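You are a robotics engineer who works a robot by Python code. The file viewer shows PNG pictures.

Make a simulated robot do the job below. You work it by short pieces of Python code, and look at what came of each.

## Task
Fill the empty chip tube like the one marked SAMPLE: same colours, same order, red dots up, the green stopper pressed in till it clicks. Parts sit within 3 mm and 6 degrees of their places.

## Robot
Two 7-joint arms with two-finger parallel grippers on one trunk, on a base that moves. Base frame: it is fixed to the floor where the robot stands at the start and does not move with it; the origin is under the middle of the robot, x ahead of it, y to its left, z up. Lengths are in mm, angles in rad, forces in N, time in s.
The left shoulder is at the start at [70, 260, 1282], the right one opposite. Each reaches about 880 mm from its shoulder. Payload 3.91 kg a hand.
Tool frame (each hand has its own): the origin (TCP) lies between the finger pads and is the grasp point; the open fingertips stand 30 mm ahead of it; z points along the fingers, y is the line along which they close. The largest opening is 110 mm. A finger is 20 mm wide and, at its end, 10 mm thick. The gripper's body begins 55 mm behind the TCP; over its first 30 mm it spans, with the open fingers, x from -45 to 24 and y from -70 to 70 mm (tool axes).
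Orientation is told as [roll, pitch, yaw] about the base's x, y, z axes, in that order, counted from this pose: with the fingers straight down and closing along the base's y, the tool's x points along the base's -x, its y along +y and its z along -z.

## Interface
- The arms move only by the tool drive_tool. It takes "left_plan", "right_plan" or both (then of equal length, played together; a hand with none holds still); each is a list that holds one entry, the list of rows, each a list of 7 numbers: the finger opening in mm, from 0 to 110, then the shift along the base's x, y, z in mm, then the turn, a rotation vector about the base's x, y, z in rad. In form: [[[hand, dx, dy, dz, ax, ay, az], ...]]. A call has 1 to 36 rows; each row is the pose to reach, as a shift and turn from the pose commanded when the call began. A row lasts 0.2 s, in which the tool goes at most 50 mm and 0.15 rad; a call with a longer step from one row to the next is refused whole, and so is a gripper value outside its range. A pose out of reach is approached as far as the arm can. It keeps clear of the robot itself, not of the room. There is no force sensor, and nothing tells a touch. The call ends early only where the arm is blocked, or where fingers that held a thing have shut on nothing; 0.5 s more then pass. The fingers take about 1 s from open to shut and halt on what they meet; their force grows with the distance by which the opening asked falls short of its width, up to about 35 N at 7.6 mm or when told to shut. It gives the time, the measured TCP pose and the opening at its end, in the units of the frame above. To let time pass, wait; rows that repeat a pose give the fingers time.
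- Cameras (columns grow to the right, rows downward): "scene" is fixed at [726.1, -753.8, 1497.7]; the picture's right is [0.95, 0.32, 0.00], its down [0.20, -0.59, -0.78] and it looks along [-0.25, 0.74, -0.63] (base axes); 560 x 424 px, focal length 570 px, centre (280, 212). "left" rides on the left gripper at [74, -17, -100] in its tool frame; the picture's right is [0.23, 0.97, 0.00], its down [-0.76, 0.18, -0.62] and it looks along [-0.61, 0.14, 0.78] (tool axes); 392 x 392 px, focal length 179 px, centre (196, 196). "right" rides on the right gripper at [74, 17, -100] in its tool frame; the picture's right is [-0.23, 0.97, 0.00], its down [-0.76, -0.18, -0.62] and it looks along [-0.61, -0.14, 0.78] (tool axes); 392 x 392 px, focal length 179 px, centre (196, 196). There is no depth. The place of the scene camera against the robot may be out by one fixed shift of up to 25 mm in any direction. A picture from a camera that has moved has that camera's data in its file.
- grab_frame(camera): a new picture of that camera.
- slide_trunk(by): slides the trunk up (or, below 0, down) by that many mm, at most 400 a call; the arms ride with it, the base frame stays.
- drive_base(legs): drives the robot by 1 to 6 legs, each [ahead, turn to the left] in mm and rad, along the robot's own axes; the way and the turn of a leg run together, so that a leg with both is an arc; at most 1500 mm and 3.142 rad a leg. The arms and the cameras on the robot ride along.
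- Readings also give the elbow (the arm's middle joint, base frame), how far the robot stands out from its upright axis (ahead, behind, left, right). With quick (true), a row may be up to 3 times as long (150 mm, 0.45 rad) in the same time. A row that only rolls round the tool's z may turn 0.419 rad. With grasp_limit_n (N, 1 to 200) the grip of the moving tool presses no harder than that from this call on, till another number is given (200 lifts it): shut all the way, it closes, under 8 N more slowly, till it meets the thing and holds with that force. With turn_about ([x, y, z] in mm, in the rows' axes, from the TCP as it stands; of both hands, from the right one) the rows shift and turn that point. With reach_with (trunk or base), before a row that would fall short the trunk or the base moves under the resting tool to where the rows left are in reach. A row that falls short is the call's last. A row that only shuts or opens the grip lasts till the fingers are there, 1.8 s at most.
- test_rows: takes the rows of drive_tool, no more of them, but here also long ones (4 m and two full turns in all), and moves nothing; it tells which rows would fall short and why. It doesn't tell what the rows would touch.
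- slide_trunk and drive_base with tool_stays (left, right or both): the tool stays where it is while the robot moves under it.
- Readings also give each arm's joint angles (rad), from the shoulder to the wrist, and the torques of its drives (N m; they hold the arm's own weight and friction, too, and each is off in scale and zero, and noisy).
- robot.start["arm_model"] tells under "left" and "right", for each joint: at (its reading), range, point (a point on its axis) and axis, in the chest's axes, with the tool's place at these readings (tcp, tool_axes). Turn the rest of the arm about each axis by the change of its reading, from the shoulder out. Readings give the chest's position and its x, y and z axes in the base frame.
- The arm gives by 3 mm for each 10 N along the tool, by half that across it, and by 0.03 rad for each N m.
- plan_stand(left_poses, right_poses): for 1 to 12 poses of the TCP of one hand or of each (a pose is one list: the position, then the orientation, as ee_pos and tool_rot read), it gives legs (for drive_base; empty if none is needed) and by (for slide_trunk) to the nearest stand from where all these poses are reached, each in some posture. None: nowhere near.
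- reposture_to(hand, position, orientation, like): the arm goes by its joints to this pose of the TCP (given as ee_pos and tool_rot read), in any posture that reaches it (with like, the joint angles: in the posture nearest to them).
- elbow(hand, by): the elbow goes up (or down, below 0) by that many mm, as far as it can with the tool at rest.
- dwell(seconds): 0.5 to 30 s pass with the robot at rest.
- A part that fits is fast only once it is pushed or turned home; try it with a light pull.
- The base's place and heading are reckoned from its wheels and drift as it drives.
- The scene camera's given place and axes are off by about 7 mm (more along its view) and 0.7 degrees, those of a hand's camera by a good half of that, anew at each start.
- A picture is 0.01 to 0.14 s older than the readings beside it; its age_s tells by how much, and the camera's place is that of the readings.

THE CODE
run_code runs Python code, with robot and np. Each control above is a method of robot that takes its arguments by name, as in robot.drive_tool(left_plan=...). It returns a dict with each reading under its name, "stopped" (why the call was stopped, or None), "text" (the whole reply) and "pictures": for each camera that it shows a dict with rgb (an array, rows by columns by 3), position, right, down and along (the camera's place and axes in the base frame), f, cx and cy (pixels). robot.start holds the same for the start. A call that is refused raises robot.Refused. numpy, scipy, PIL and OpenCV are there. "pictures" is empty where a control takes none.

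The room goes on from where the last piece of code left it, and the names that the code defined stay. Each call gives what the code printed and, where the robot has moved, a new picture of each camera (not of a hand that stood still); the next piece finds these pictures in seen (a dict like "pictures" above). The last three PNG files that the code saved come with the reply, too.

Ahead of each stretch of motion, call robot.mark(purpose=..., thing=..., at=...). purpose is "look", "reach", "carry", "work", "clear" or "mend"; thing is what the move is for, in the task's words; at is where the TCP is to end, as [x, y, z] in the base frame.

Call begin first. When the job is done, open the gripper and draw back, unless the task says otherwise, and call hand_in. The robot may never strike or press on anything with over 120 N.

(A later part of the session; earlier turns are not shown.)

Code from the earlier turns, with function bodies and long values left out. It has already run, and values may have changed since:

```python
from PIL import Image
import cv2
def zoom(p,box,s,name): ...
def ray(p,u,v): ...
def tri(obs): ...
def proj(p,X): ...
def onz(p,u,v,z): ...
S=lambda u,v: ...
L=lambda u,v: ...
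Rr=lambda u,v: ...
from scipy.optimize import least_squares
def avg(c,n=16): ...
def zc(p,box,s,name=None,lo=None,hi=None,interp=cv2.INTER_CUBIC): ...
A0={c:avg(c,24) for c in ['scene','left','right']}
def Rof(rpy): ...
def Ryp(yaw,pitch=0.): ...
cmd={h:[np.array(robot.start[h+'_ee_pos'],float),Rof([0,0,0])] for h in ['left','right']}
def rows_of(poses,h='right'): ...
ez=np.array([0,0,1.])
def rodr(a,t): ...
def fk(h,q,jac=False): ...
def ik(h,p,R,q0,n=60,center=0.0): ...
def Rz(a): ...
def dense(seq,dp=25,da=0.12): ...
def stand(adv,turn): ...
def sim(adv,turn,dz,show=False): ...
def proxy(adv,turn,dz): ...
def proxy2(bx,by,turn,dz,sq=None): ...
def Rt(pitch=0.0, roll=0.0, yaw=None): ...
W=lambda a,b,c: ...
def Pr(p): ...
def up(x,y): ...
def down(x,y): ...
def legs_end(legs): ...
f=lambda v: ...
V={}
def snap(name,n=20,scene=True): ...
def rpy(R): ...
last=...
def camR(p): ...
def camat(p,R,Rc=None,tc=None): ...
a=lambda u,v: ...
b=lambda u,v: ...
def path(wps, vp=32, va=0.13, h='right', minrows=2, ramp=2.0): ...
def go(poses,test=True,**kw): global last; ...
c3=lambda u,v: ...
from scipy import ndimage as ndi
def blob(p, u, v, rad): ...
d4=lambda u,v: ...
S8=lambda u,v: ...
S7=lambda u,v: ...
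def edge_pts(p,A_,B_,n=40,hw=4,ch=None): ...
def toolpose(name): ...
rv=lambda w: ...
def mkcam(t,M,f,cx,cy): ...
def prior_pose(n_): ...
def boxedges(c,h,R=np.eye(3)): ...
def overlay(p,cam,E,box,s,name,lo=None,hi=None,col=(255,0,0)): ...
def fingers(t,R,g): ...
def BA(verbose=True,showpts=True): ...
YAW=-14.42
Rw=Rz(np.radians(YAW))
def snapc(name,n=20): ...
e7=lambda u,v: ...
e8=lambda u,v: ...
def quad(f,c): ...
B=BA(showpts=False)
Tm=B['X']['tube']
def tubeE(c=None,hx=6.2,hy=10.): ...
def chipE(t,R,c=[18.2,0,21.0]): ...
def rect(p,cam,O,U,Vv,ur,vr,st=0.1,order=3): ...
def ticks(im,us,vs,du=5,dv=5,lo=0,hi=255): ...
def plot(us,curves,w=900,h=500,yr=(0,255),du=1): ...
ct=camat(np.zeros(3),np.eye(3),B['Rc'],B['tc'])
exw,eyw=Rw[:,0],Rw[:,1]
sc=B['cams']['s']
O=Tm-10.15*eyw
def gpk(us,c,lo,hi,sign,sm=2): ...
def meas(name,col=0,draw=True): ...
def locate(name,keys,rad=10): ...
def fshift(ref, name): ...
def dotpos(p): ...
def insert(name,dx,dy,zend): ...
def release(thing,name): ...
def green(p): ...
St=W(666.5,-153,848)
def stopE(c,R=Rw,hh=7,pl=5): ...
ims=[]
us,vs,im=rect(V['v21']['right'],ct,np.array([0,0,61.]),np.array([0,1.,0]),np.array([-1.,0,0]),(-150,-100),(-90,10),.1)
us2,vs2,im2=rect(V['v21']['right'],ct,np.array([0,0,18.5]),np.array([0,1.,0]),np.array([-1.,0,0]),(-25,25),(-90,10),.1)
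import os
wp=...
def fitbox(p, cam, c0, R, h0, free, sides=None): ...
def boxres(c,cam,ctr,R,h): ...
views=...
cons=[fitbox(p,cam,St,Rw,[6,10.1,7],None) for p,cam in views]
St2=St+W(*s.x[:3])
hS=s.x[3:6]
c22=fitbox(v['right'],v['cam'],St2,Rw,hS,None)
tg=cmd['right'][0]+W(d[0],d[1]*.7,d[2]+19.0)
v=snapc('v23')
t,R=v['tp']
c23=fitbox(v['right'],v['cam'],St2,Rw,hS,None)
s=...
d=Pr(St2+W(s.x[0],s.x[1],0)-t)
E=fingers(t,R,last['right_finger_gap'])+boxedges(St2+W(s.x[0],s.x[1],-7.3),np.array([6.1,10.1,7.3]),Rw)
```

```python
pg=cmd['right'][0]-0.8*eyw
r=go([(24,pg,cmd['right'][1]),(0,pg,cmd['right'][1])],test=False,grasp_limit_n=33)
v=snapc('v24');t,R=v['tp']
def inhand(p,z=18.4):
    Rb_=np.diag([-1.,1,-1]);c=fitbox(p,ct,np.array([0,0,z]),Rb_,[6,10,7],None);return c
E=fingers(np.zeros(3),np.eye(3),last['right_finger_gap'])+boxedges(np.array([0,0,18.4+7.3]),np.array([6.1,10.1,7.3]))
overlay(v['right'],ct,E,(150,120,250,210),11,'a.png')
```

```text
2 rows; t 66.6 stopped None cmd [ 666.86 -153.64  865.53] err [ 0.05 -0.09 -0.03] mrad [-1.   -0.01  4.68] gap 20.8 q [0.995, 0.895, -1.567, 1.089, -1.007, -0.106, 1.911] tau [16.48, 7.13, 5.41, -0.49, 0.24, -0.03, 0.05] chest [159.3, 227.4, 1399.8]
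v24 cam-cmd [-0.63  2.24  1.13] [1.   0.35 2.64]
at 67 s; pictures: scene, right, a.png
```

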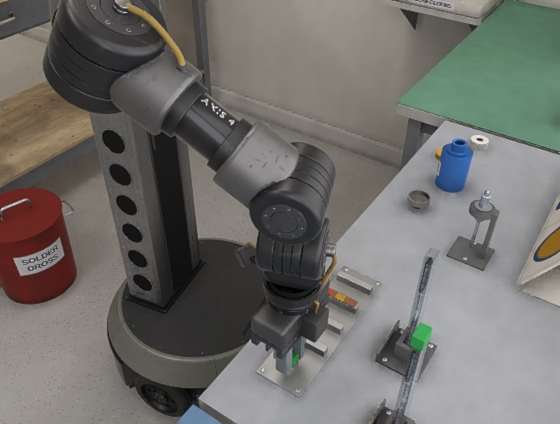

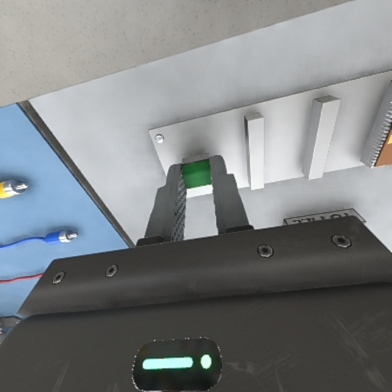

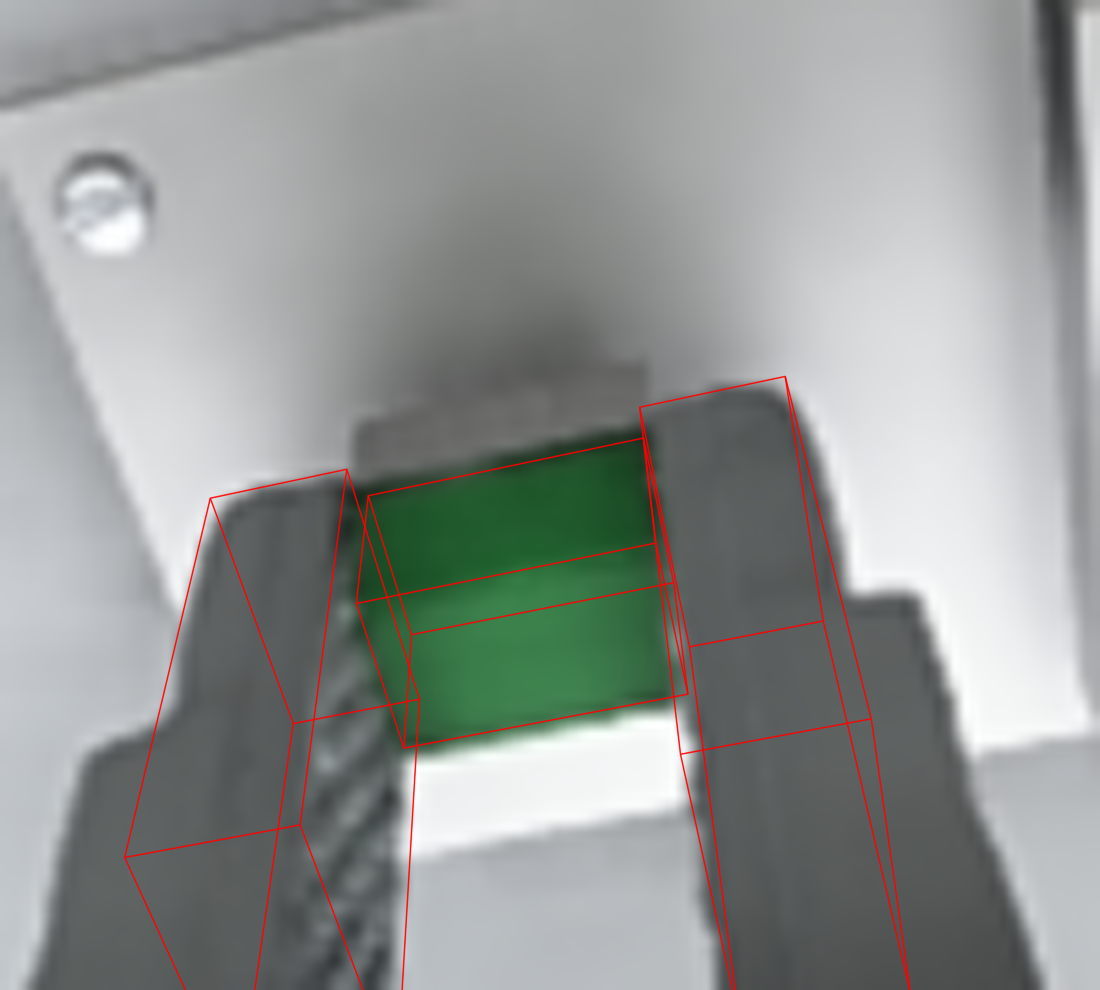

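```python
pre=W(789.8,-38.3,1063.5);Rs=cmd['right'][1].copy();p0=cmd['right'][0].copy()
robot.mark(purpose='carry',thing='green stopper',at=[float(k) for k in W(789.8,-38.3,1047)])
ps=[(0,p0+3*ez,Rs),(0,p0+10*ez,Rs)]
sv=cmd['right'][0];cmd['right'][0]=p0+10*ez
ps+=path([(0,p0+35*ez,Rs),(0,W(682,-135,1000),Rs),(0,W(735,-85,1072),Rs),(0,W(780,-46,1077),Rs),(0,pre,Rs)],vp=36);cmd['right'][0]=sv
go(ps)
v=snapc('v25',30);t,R=v['tp']
Tc=Tm+0.33*exw
E=fingers(t,R,last['right_finger_gap'])+boxedges(t+R@np.array([0,0,25.7]),np.array([6.5,10.6,7.3]),R)+boxedges(t+R@np.array([0,0,38]),np.array([4,8,5]),R)+tubeE(Tc,6,10.2)
overlay(v['right'],v['cam'],E,(140,70,250,200),9,'a.png')
overlay(v['scene'],sc,E,(400,205,470,295),13,'b.png')
zc(v['right'],(140,70,250,200),9,'c.png');
```

```text
13 rows; t 69.7 stopped None cmd [ 789.8  -38.3 1063.5] err [0.17 1.4  0.8 ] mrad [1.   0.01 4.68] gap 20.8 q [1.592, 0.599, -1.988, 0.974, -1.237, 0.239, 2.161] tau [22.67, -0.77, 5.66, -2.71, 0.12, 0.04, -0.03] chest [159.0, 225.7, 1403.4]
v25 cam-cmd [0.72 0.69 1.61] [ 1.39 -1.82  2.15]
at 70 s; pictures: scene, right, a.png, b.png, c.png
```

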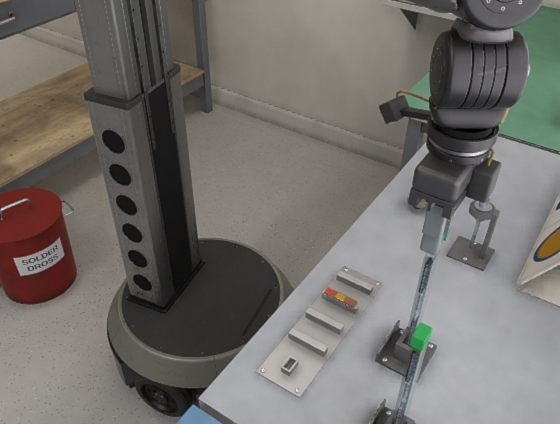

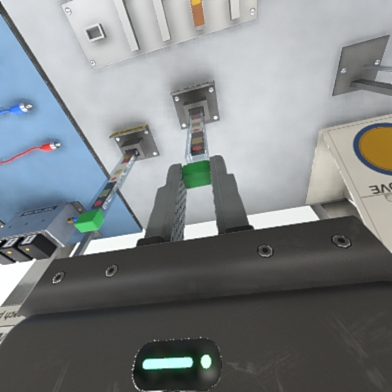

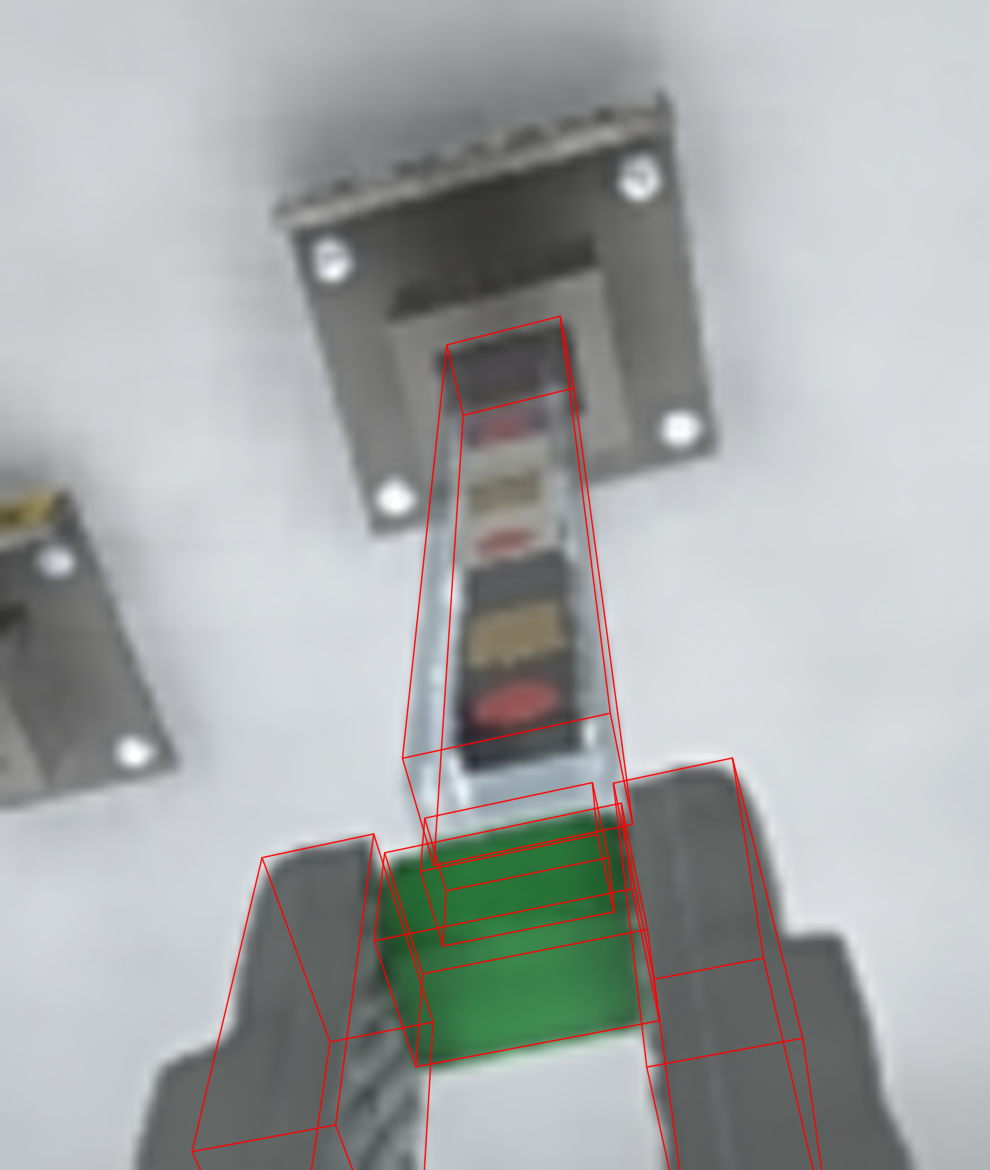

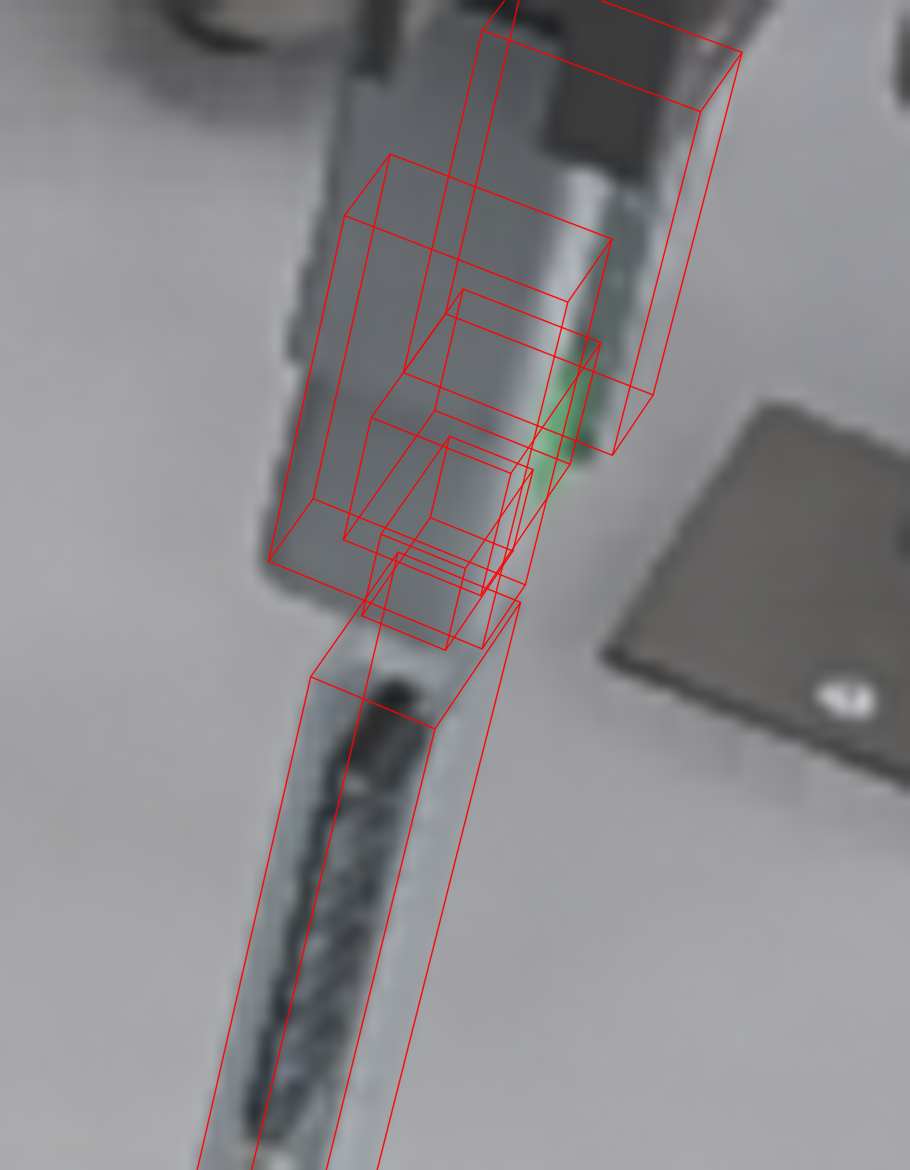

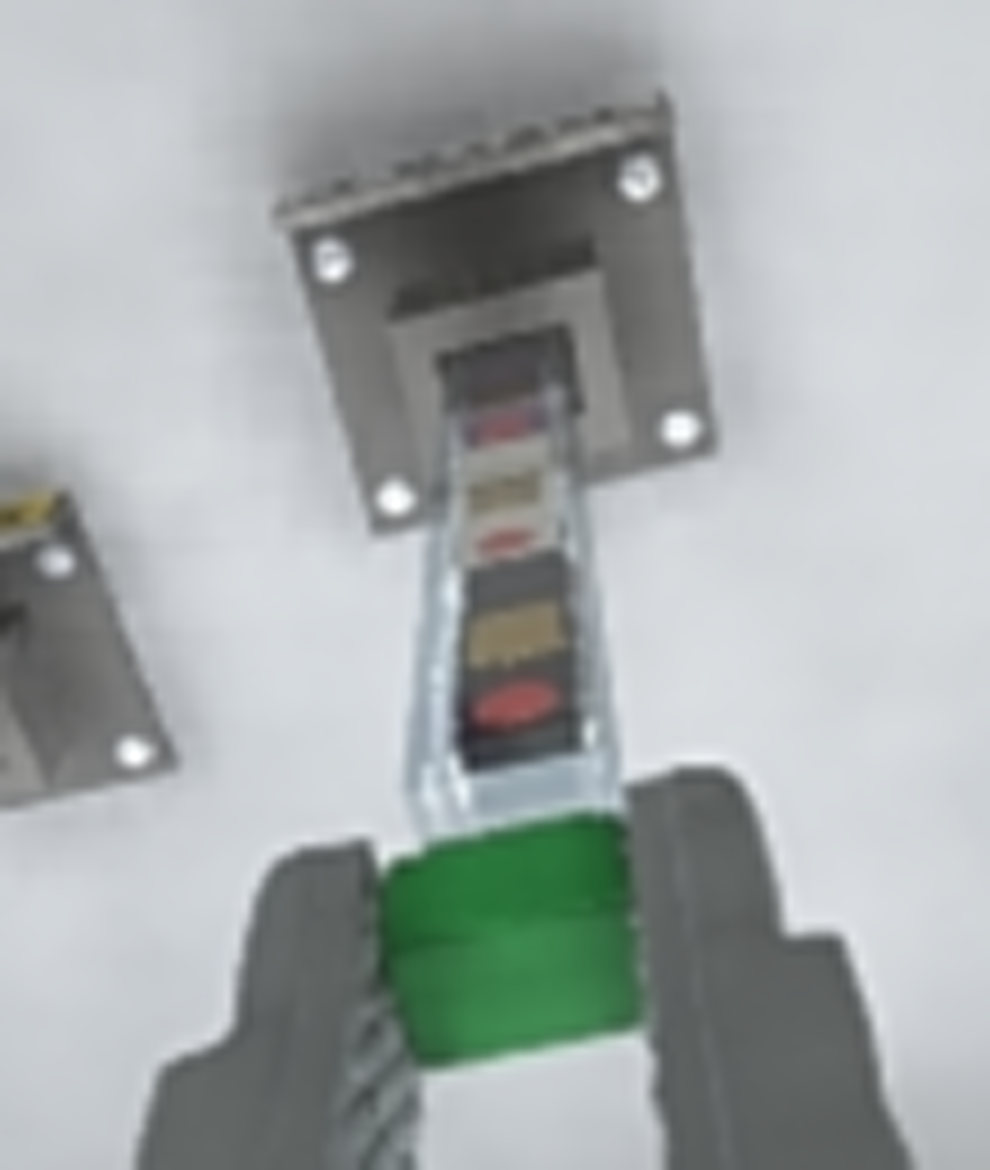

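```python
def meas2(name):
    v=V[name];dz=Pr(v['cmd'][0])[2]-1063.5
    us,vs,im=rect(v['scene'],sc,O,exw,ez,(-22,22),(-35,70),0.1)
    q=lambda lo,hi:im[(vs>lo)&(vs<hi)].mean(2).mean(0)
    cs=[q(-35,-20),q(13+dz,22+dz),q(25+dz,33+dz),q(42+dz,50+dz),q(55+dz,65+dz)]
    Image.fromarray(np.hstack([ticks(im,us,vs,lo=30,hi=200),plot(us,cs,1000,len(vs),(30,200))])).save('a.png')
    print('tube front %.2f finger front %.2f %.2f far pad back %.2f %.2f'%(gpk(us,cs[0],-8,-4.5,-1),gpk(us,cs[1],-20,-9,-1),gpk(us,cs[2],-20,-9,-1),gpk(us,cs[3],10,18,1),gpk(us,cs[4],10,18,1)))
    us,vs,im=rect(v['right'],ct,np.array([6,0,0.]),np.array([0,1.,0]),np.array([0,0,-1.]),(-16,16),(-110,5),.1)
    q=lambda lo,hi:im[(vs>lo)&(vs<hi)][...,0].mean(0)
    cs=[q(-105,-90),q(-80,-65),q(-60,-52)]
    print([(round(gpk(us,c,-13,-8.5,-1),2),round(gpk(us,c,9.3,14,1),2)) for c in cs])
    Image.fromarray(np.hstack([ticks(im,us,vs),plot(us,cs,900,len(vs),(100,250))])).save('b.png')
meas2('v25')
ims=[]
for n_ in ['v23','v24','v25']:
    us,vs,im=rect(V[n_]['right'],ct,np.array([0,0,18.4]),np.array([0,1.,0]),np.array([-1.,0,0]),(-16,16),(-32,12),.07);ims.append(ticks(im,us,vs,2,2))
    c=im[:,(us>-6)&(us<6)].mean((1,2))[::-1];w=vs[::-1];print(n_,'back top',gpk(w,c,4,10,1),'front top',gpk(w,c,-9,-3,1),'front bottom',gpk(w,c,-17,-11,-1))
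Image.fromarray(np.hstack(ims)).save('c.png')
```

```text
tube front -5.70 finger front -12.91 -12.59 far pad back 14.12 14.03
[(np.float64(-9.82), np.float64(10.97)), (np.float64(-9.81), np.float64(10.95)), (np.float64(-9.91), np.float64(10.95))]
v23 back top 6.831454373334356 front top -5.438345560627608 front bottom -14.4411864517405
v24 back top 7.103243369610393 front top -4.804880554252583 front bottom -14.616619617555324
v25 back top 7.077519002402127 front top -4.758800099650673 front bottom -13.946701410422557
at 70 s; pictures: a.png, b.png, c.png
```

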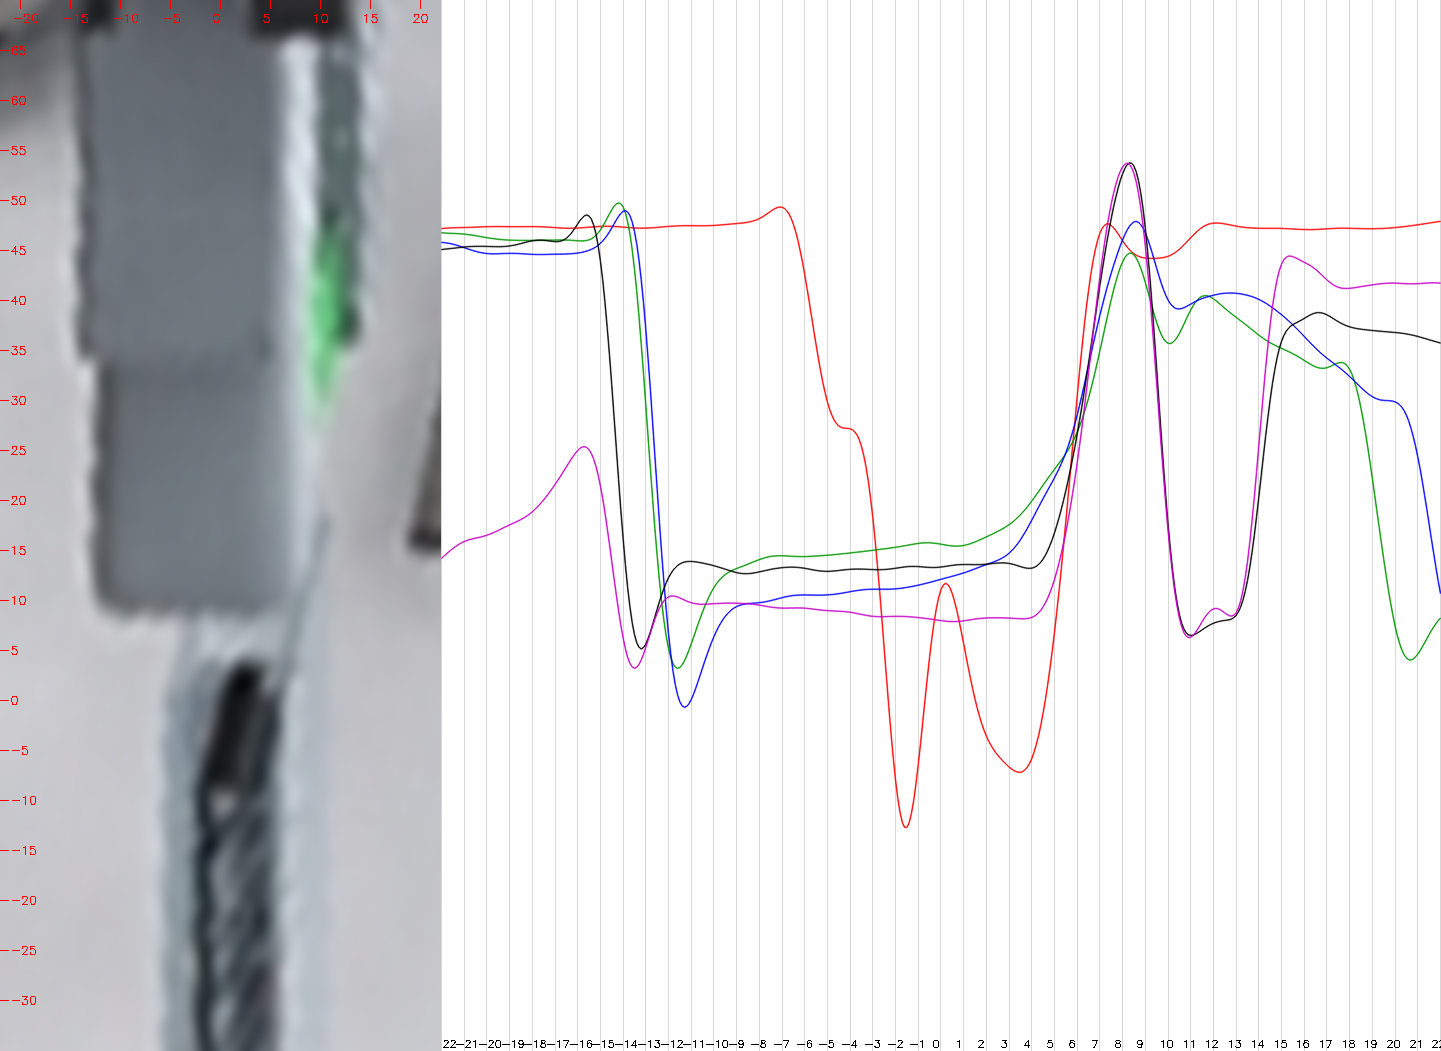

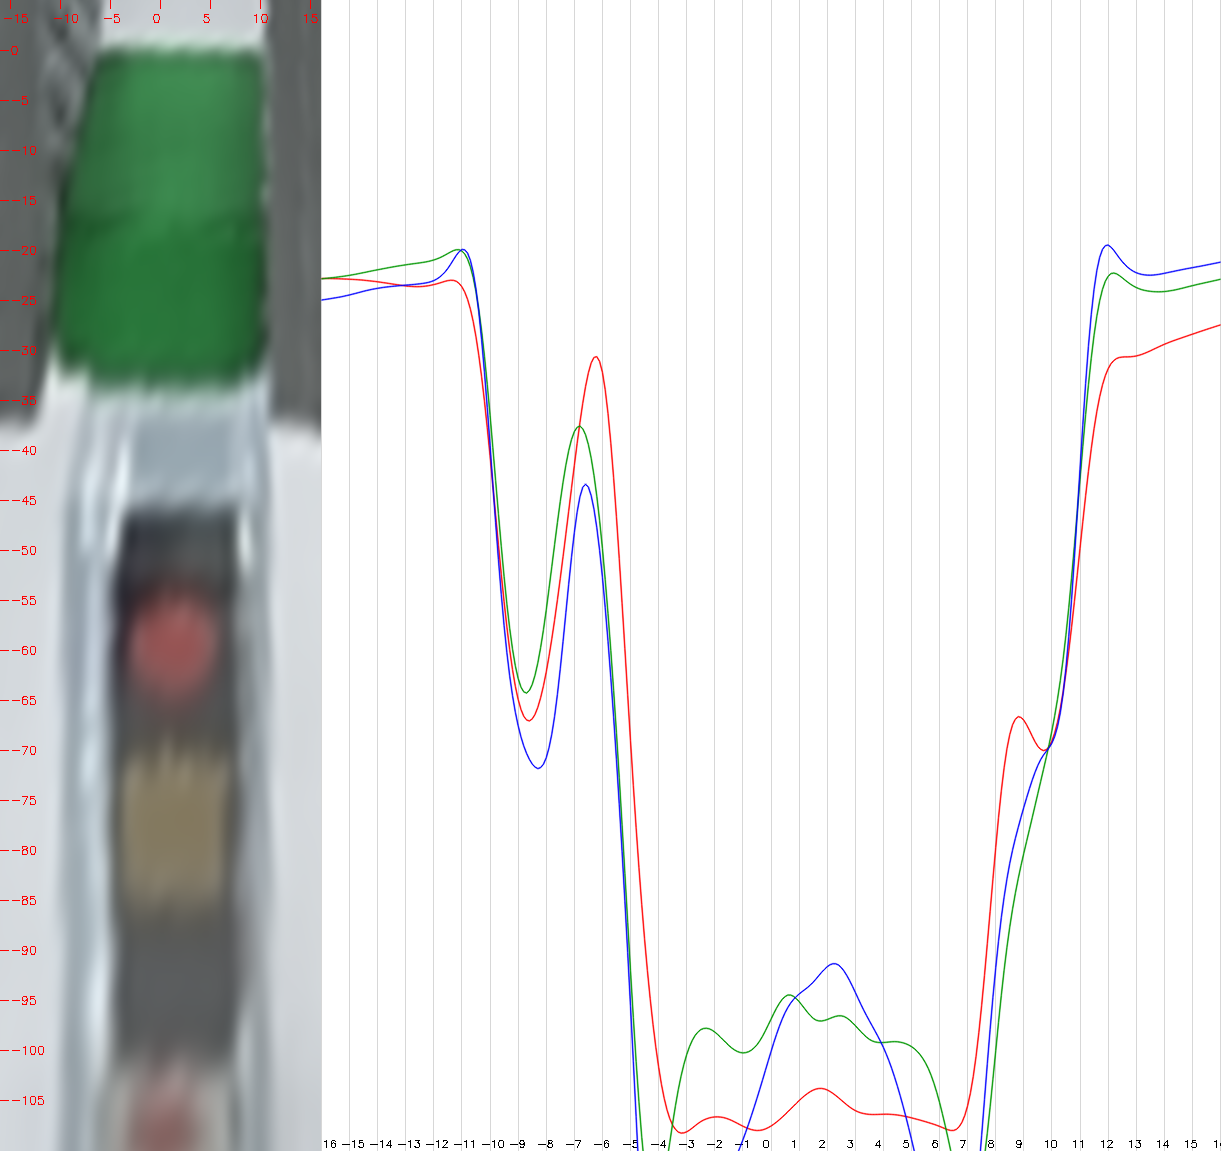

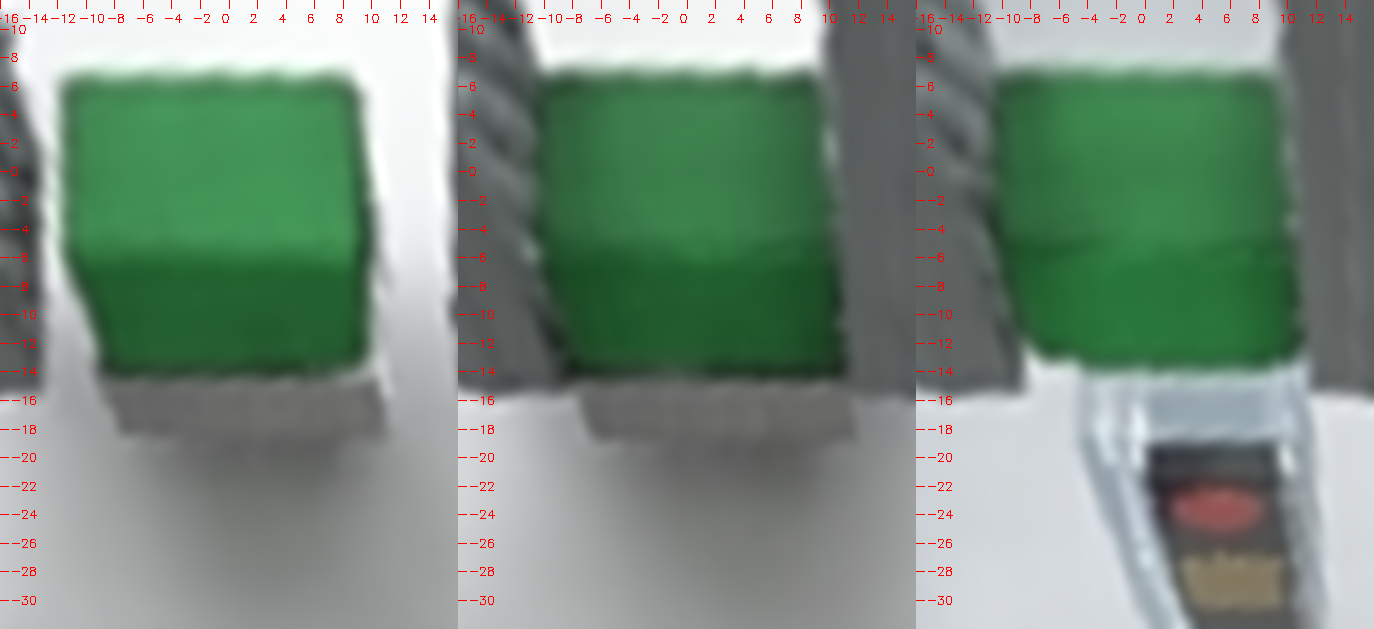

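```python
pc=cmd['right'][0]+0.1*exw
go([(0,pc-d*ez,Rs) for d in (2,5,8,11,13)])
v=snapc('v26');meas2('v26')
def strip(names,fn='c.png'):
    ims=[]
    for n_ in names:
        us,vs,im=rect(V[n_]['right'],ct,np.array([6,0,0.]),np.array([0,1.,0]),np.array([0,0,-1.]),(-14,14),(-85,5),.1);ims.append(ticks(im,us,vs))
        c=im[:,(us>-3)&(us<7)].mean(1)[::-1];w=vs[::-1];red=c[:,0]-(c[:,1]+c[:,2])/2;gold=(c[:,0]+c[:,1])/2-c[:,2]
        rg=c[:,0]-c[:,1];m=(rg>rg.max()*.6)
        print(n_,'cmd z %.1f'%V[n_]['cmd'][0][2],'read z',V[n_]['read']['right_ee_pos'][2],'stopper back top %.2f'%gpk(w,c.mean(1),-5,4.5,1),'black dot %.2f'%w[m].mean(),'tau',V[n_]['read']['right_joint torques'])
    Image.fromarray(np.hstack(ims)).save(fn)
strip(['v25','v26'])
```

```text
5 rows; t 71.0 stopped None cmd [ 789.9  -38.3 1050.5] err [ 0.36 -0.07  0.  ] mrad [1.   0.01 2.68] gap 20.8 q [1.564, 0.593, -1.988, 0.953, -1.218, 0.236, 2.152] tau [22.5, -0.91, 5.07, -2.23, -0.05, -0.03, 0.04] chest [159.3, 226.2, 1403.4]
v26 cam-cmd [0.42 0.81 0.78] [1.19 1.38 0.73]
tube front -5.66 finger front -12.77 -12.37 far pad back 14.09 14.14
[(np.float64(-9.78), np.float64(11.09)), (np.float64(-9.77), np.float64(11.11)), (np.float64(-9.86), np.float64(11.04))]
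v25 cmd z 1063.5 read z 1064.3 stopper back top 0.16 black dot -59.35 tau [22.67, -0.77, 5.66, -2.71, 0.12, 0.04, -0.03]
v26 cmd z 1050.5 read z 1050.5 stopper back top 0.18 black dot -46.55 tau [22.5, -0.91, 5.07, -2.23, -0.05, -0.03, 0.04]
at 71 s; pictures: scene, right, a.png, b.png, c.png
```

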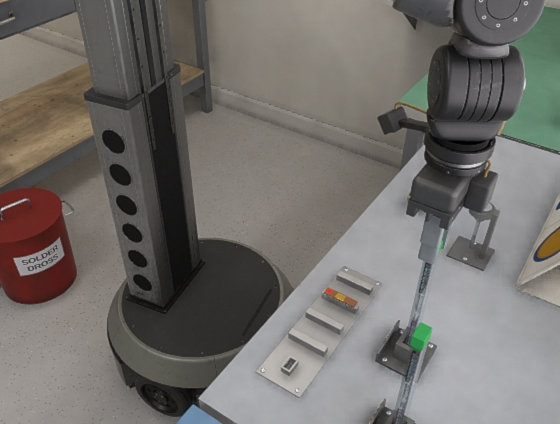

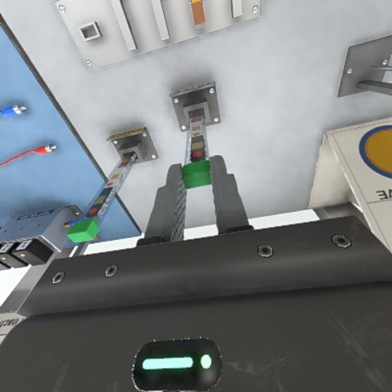

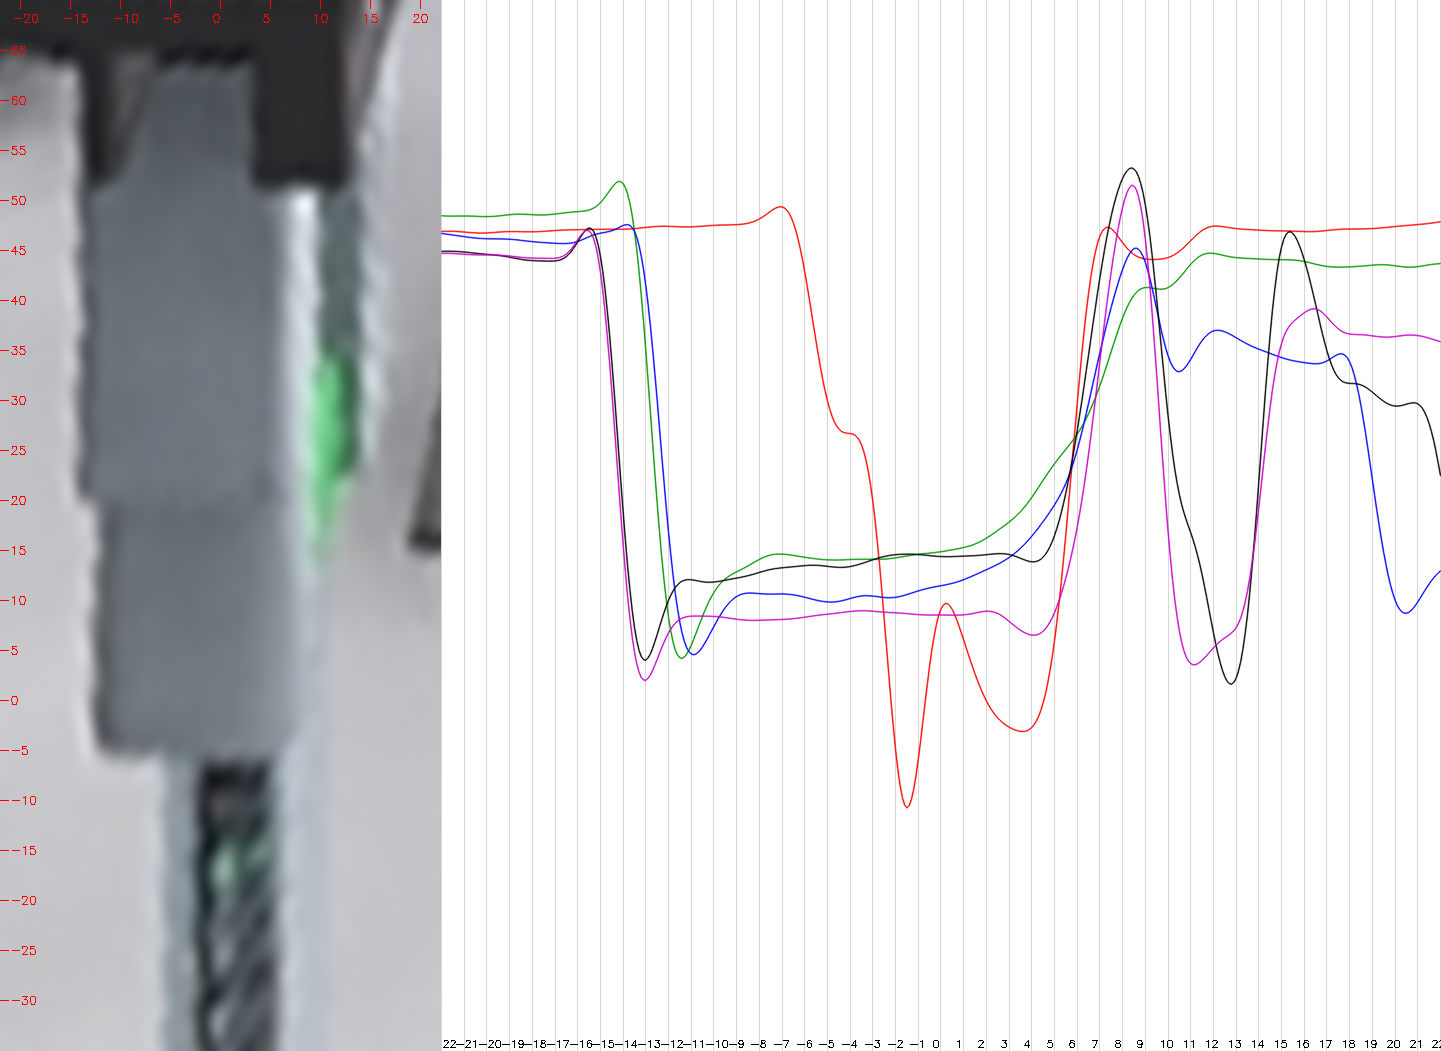

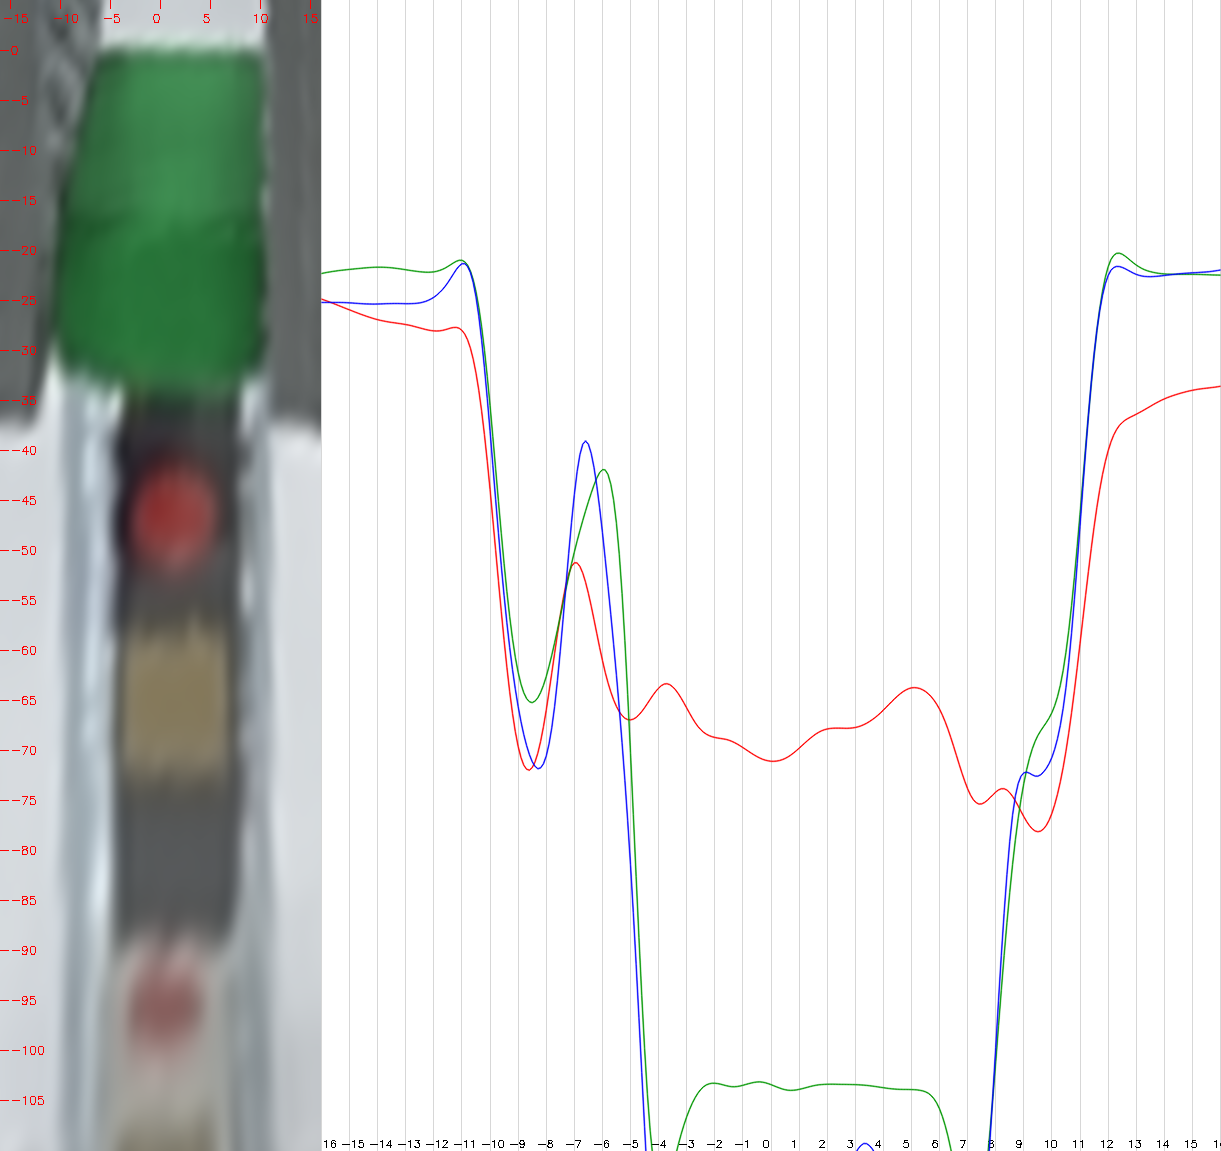

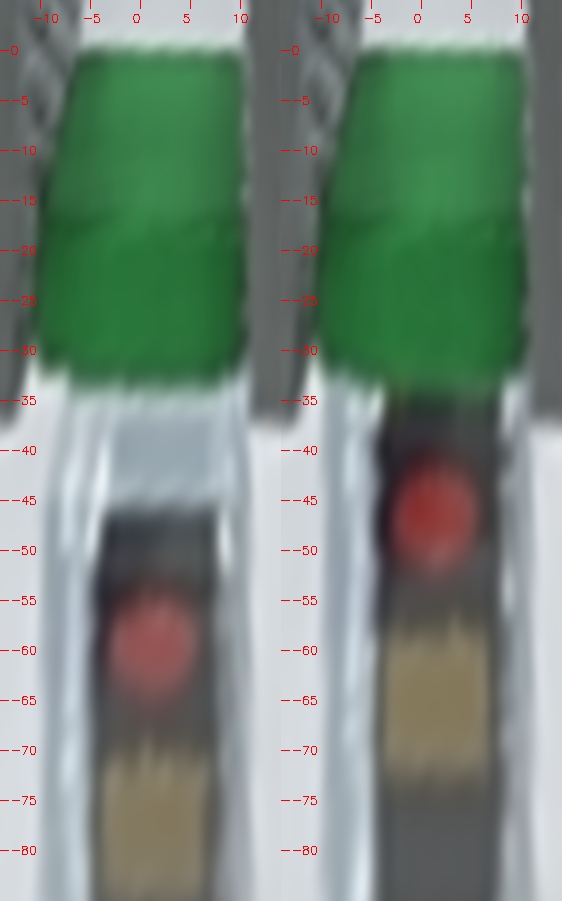

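```python
pc=cmd['right'][0].copy()
robot.mark(purpose='work',thing='green stopper',at=[float(k) for k in pc-2.5*ez])
go([(0,pc-d*ez,Rs) for d in (1.5,3.5,5.5,7.5,8.5)])
v=snapc('v27');strip(['v25','v26','v27'])
ims=[]
for n_ in ['v25','v26','v27']:
    us,vs,im=rect(V[n_]['scene'],sc,O,exw,ez,(-20,20),(-35,60),0.1);ims.append(ticks(im,us,vs,lo=30,hi=200))
    c=im[:,(us>-11)&(us<-7)].mean((1,2))[::-1];print(n_,'fingertip',gpk(vs[::-1],c,-15,15,-1))
Image.fromarray(np.hstack(ims)).save('a.png')
```

```text
5 rows; t 72.3 stopped None cmd [ 789.9  -38.3 1042. ] err [-0.01  1.69  8.3 ] mrad [ 1.06 -5.99 -0.32] gap 20.8 q [1.557, 0.59, -1.984, 0.946, -1.211, 0.232, 2.15] tau [16.08, -0.07, 2.75, -0.92, 0.05, 0.01, 0.0] chest [156.5, 227.7, 1401.5]
v27 cam-cmd [-1.6   2.81  7.95] [ 2.15 -3.78  2.11]
v25 cmd z 1063.5 read z 1064.3 stopper back top 0.16 black dot -59.35 tau [22.67, -0.77, 5.66, -2.71, 0.12, 0.04, -0.03]
v26 cmd z 1050.5 read z 1050.5 stopper back top 0.18 black dot -46.55 tau [22.5, -0.91, 5.07, -2.23, -0.05, -0.03, 0.04]
v27 cmd z 1042.0 read z 1050.3 stopper back top 0.18 black dot -46.40 tau [16.08, -0.07, 2.75, -0.92, 0.05, 0.01, 0.0]
v25 fingertip 8.36093498140116
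v26 fingertip -5.751303224815612
v27 fingertip -5.108316306612228
at 72 s; pictures: scene, c.png, a.png
```

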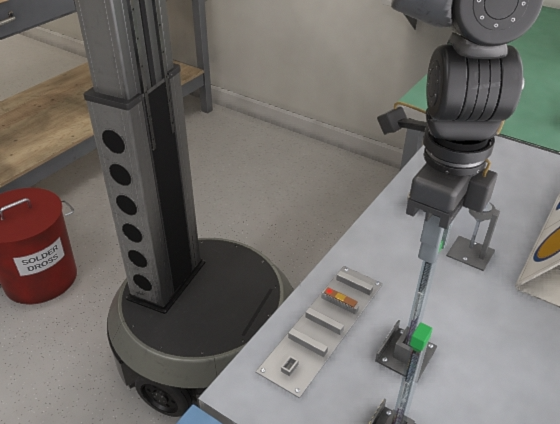

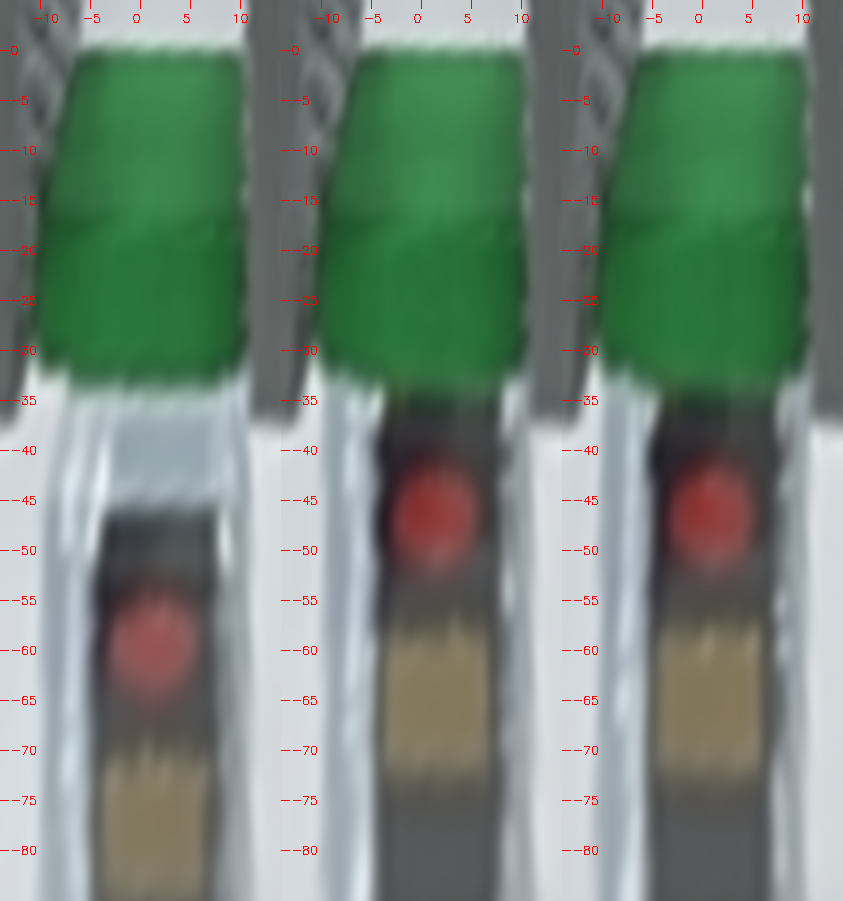

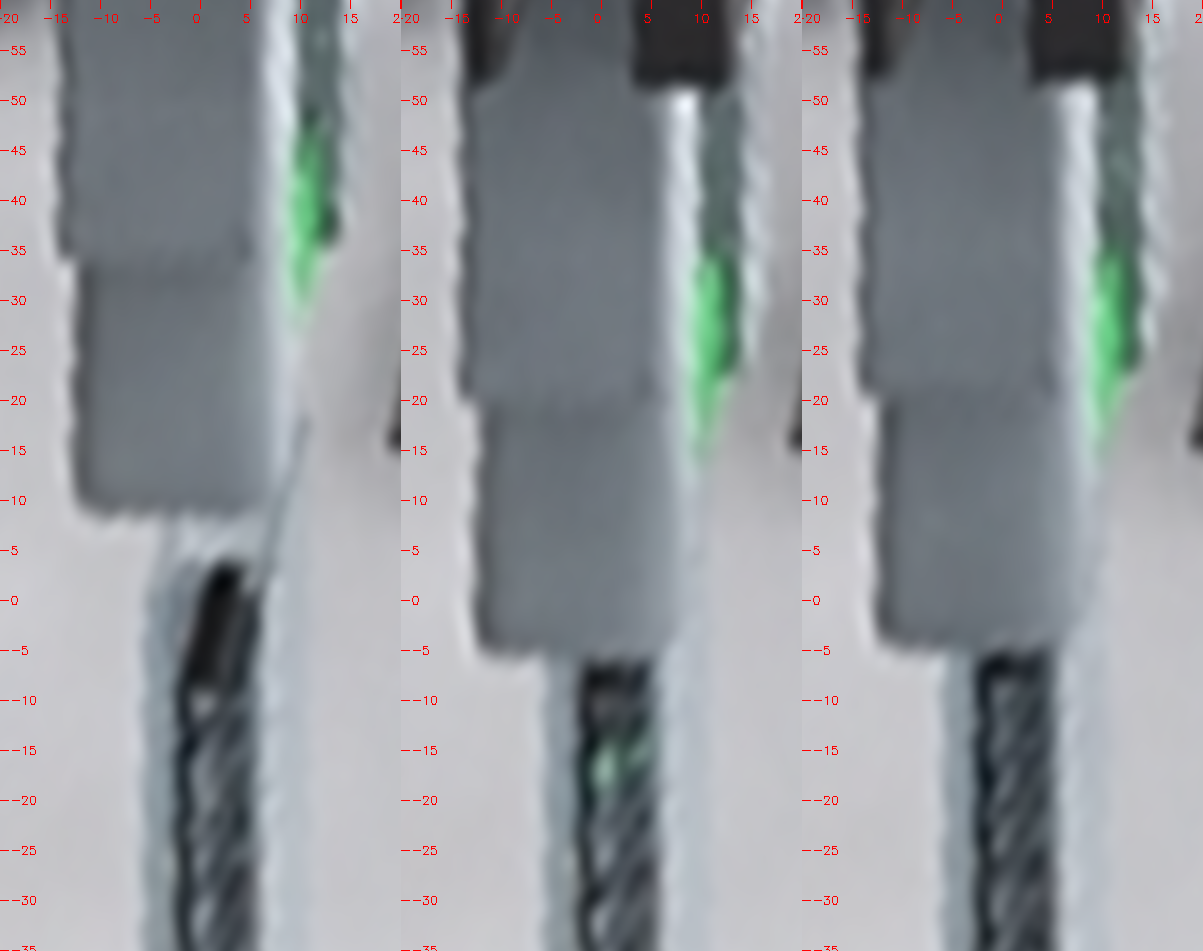

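```python
def force(a_,b_):
    ra,rb=V[a_]['read'],V[b_]['read'];q=np.array(rb['right_joint angles'])
    p_,R_,J,_=fk('right',q,True);Rb=np.array(rb['chest axes']).T
    Jw=Rb@J[:3]/1000;dt=np.array(rb['right_joint torques'])-np.array(ra['right_joint torques'])
    F=np.linalg.lstsq(Jw.T,dt,rcond=None)[0]
    return 'on the part',Pr(F),'z only',round(float(Jw[2]@dt/(Jw[2]@Jw[2])),1),Jw[2]
print(force('v26','v27'),force('v25','v26'))
# the sample's stopper as seen from the three hand poses
ims=[]
for n_ in ['v25','v27']:
    v=V[n_];t,R=v['tp'];R=toolpose(n_)[1]
    ob=[]
    for k in ['e nr','e nl','e fr','e fl','s nl','s fl','sc fr','sc fl']:
        u=proj(v['cam'],B['X'][k]);im=v['right']['rgb'].mean(2)
        x0,y0=int(u[0])-3,int(u[1])-3;sub=im[y0:y0+8,x0:x0+8];w=np.clip(sub-(sub.max()+np.median(sub))/2,0,None)
        cy,cx=ndi.center_of_mass(w);ob.append((k,x0+cx+.5,y0+cy+.5));print(n_,k,np.round([x0+cx+.5-u[0],y0+cy+.5-u[1]],2),end='; ')
    print()
zc(V['v27']['right'],(55,110,235,255),7,'a.png');
```

```text
('on the part', array([ -1.09,  -0.77, -10.86]), 'z only', -11.8, array([ 0.56,  0.  ,  0.17, -0.07,  0.  , -0.  , -0.  ])) ('on the part', array([-1.2 ,  0.07,  0.11]), 'z only', -0.7, array([ 0.56,  0.  ,  0.17, -0.07, -0.  ,  0.  ,  0.  ]))
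v25 e nr [0.55 2.03]; v25 e nl [0.07 2.18]; v25 e fr [0.17 1.44]; v25 e fl [0.2  1.42]; v25 s nl [1.06 1.28]; v25 s fl [0.54 1.19]; v25 sc fr [1.55 3.2 ]; v25 sc fl [-0.03  2.53]; 
v27 e nr [-0.11  0.88]; v27 e nl [-0.8   0.41]; v27 e fr [-0.28  0.4 ]; v27 e fl [-0.49  0.07]; v27 s nl [ 0.87 -0.07]; v27 s fl [ 0.49 -0.14]; v27 sc fr [0.88 1.04]; v27 sc fl [-1.48  2.45];
at 72 s; pictures: a.png
```

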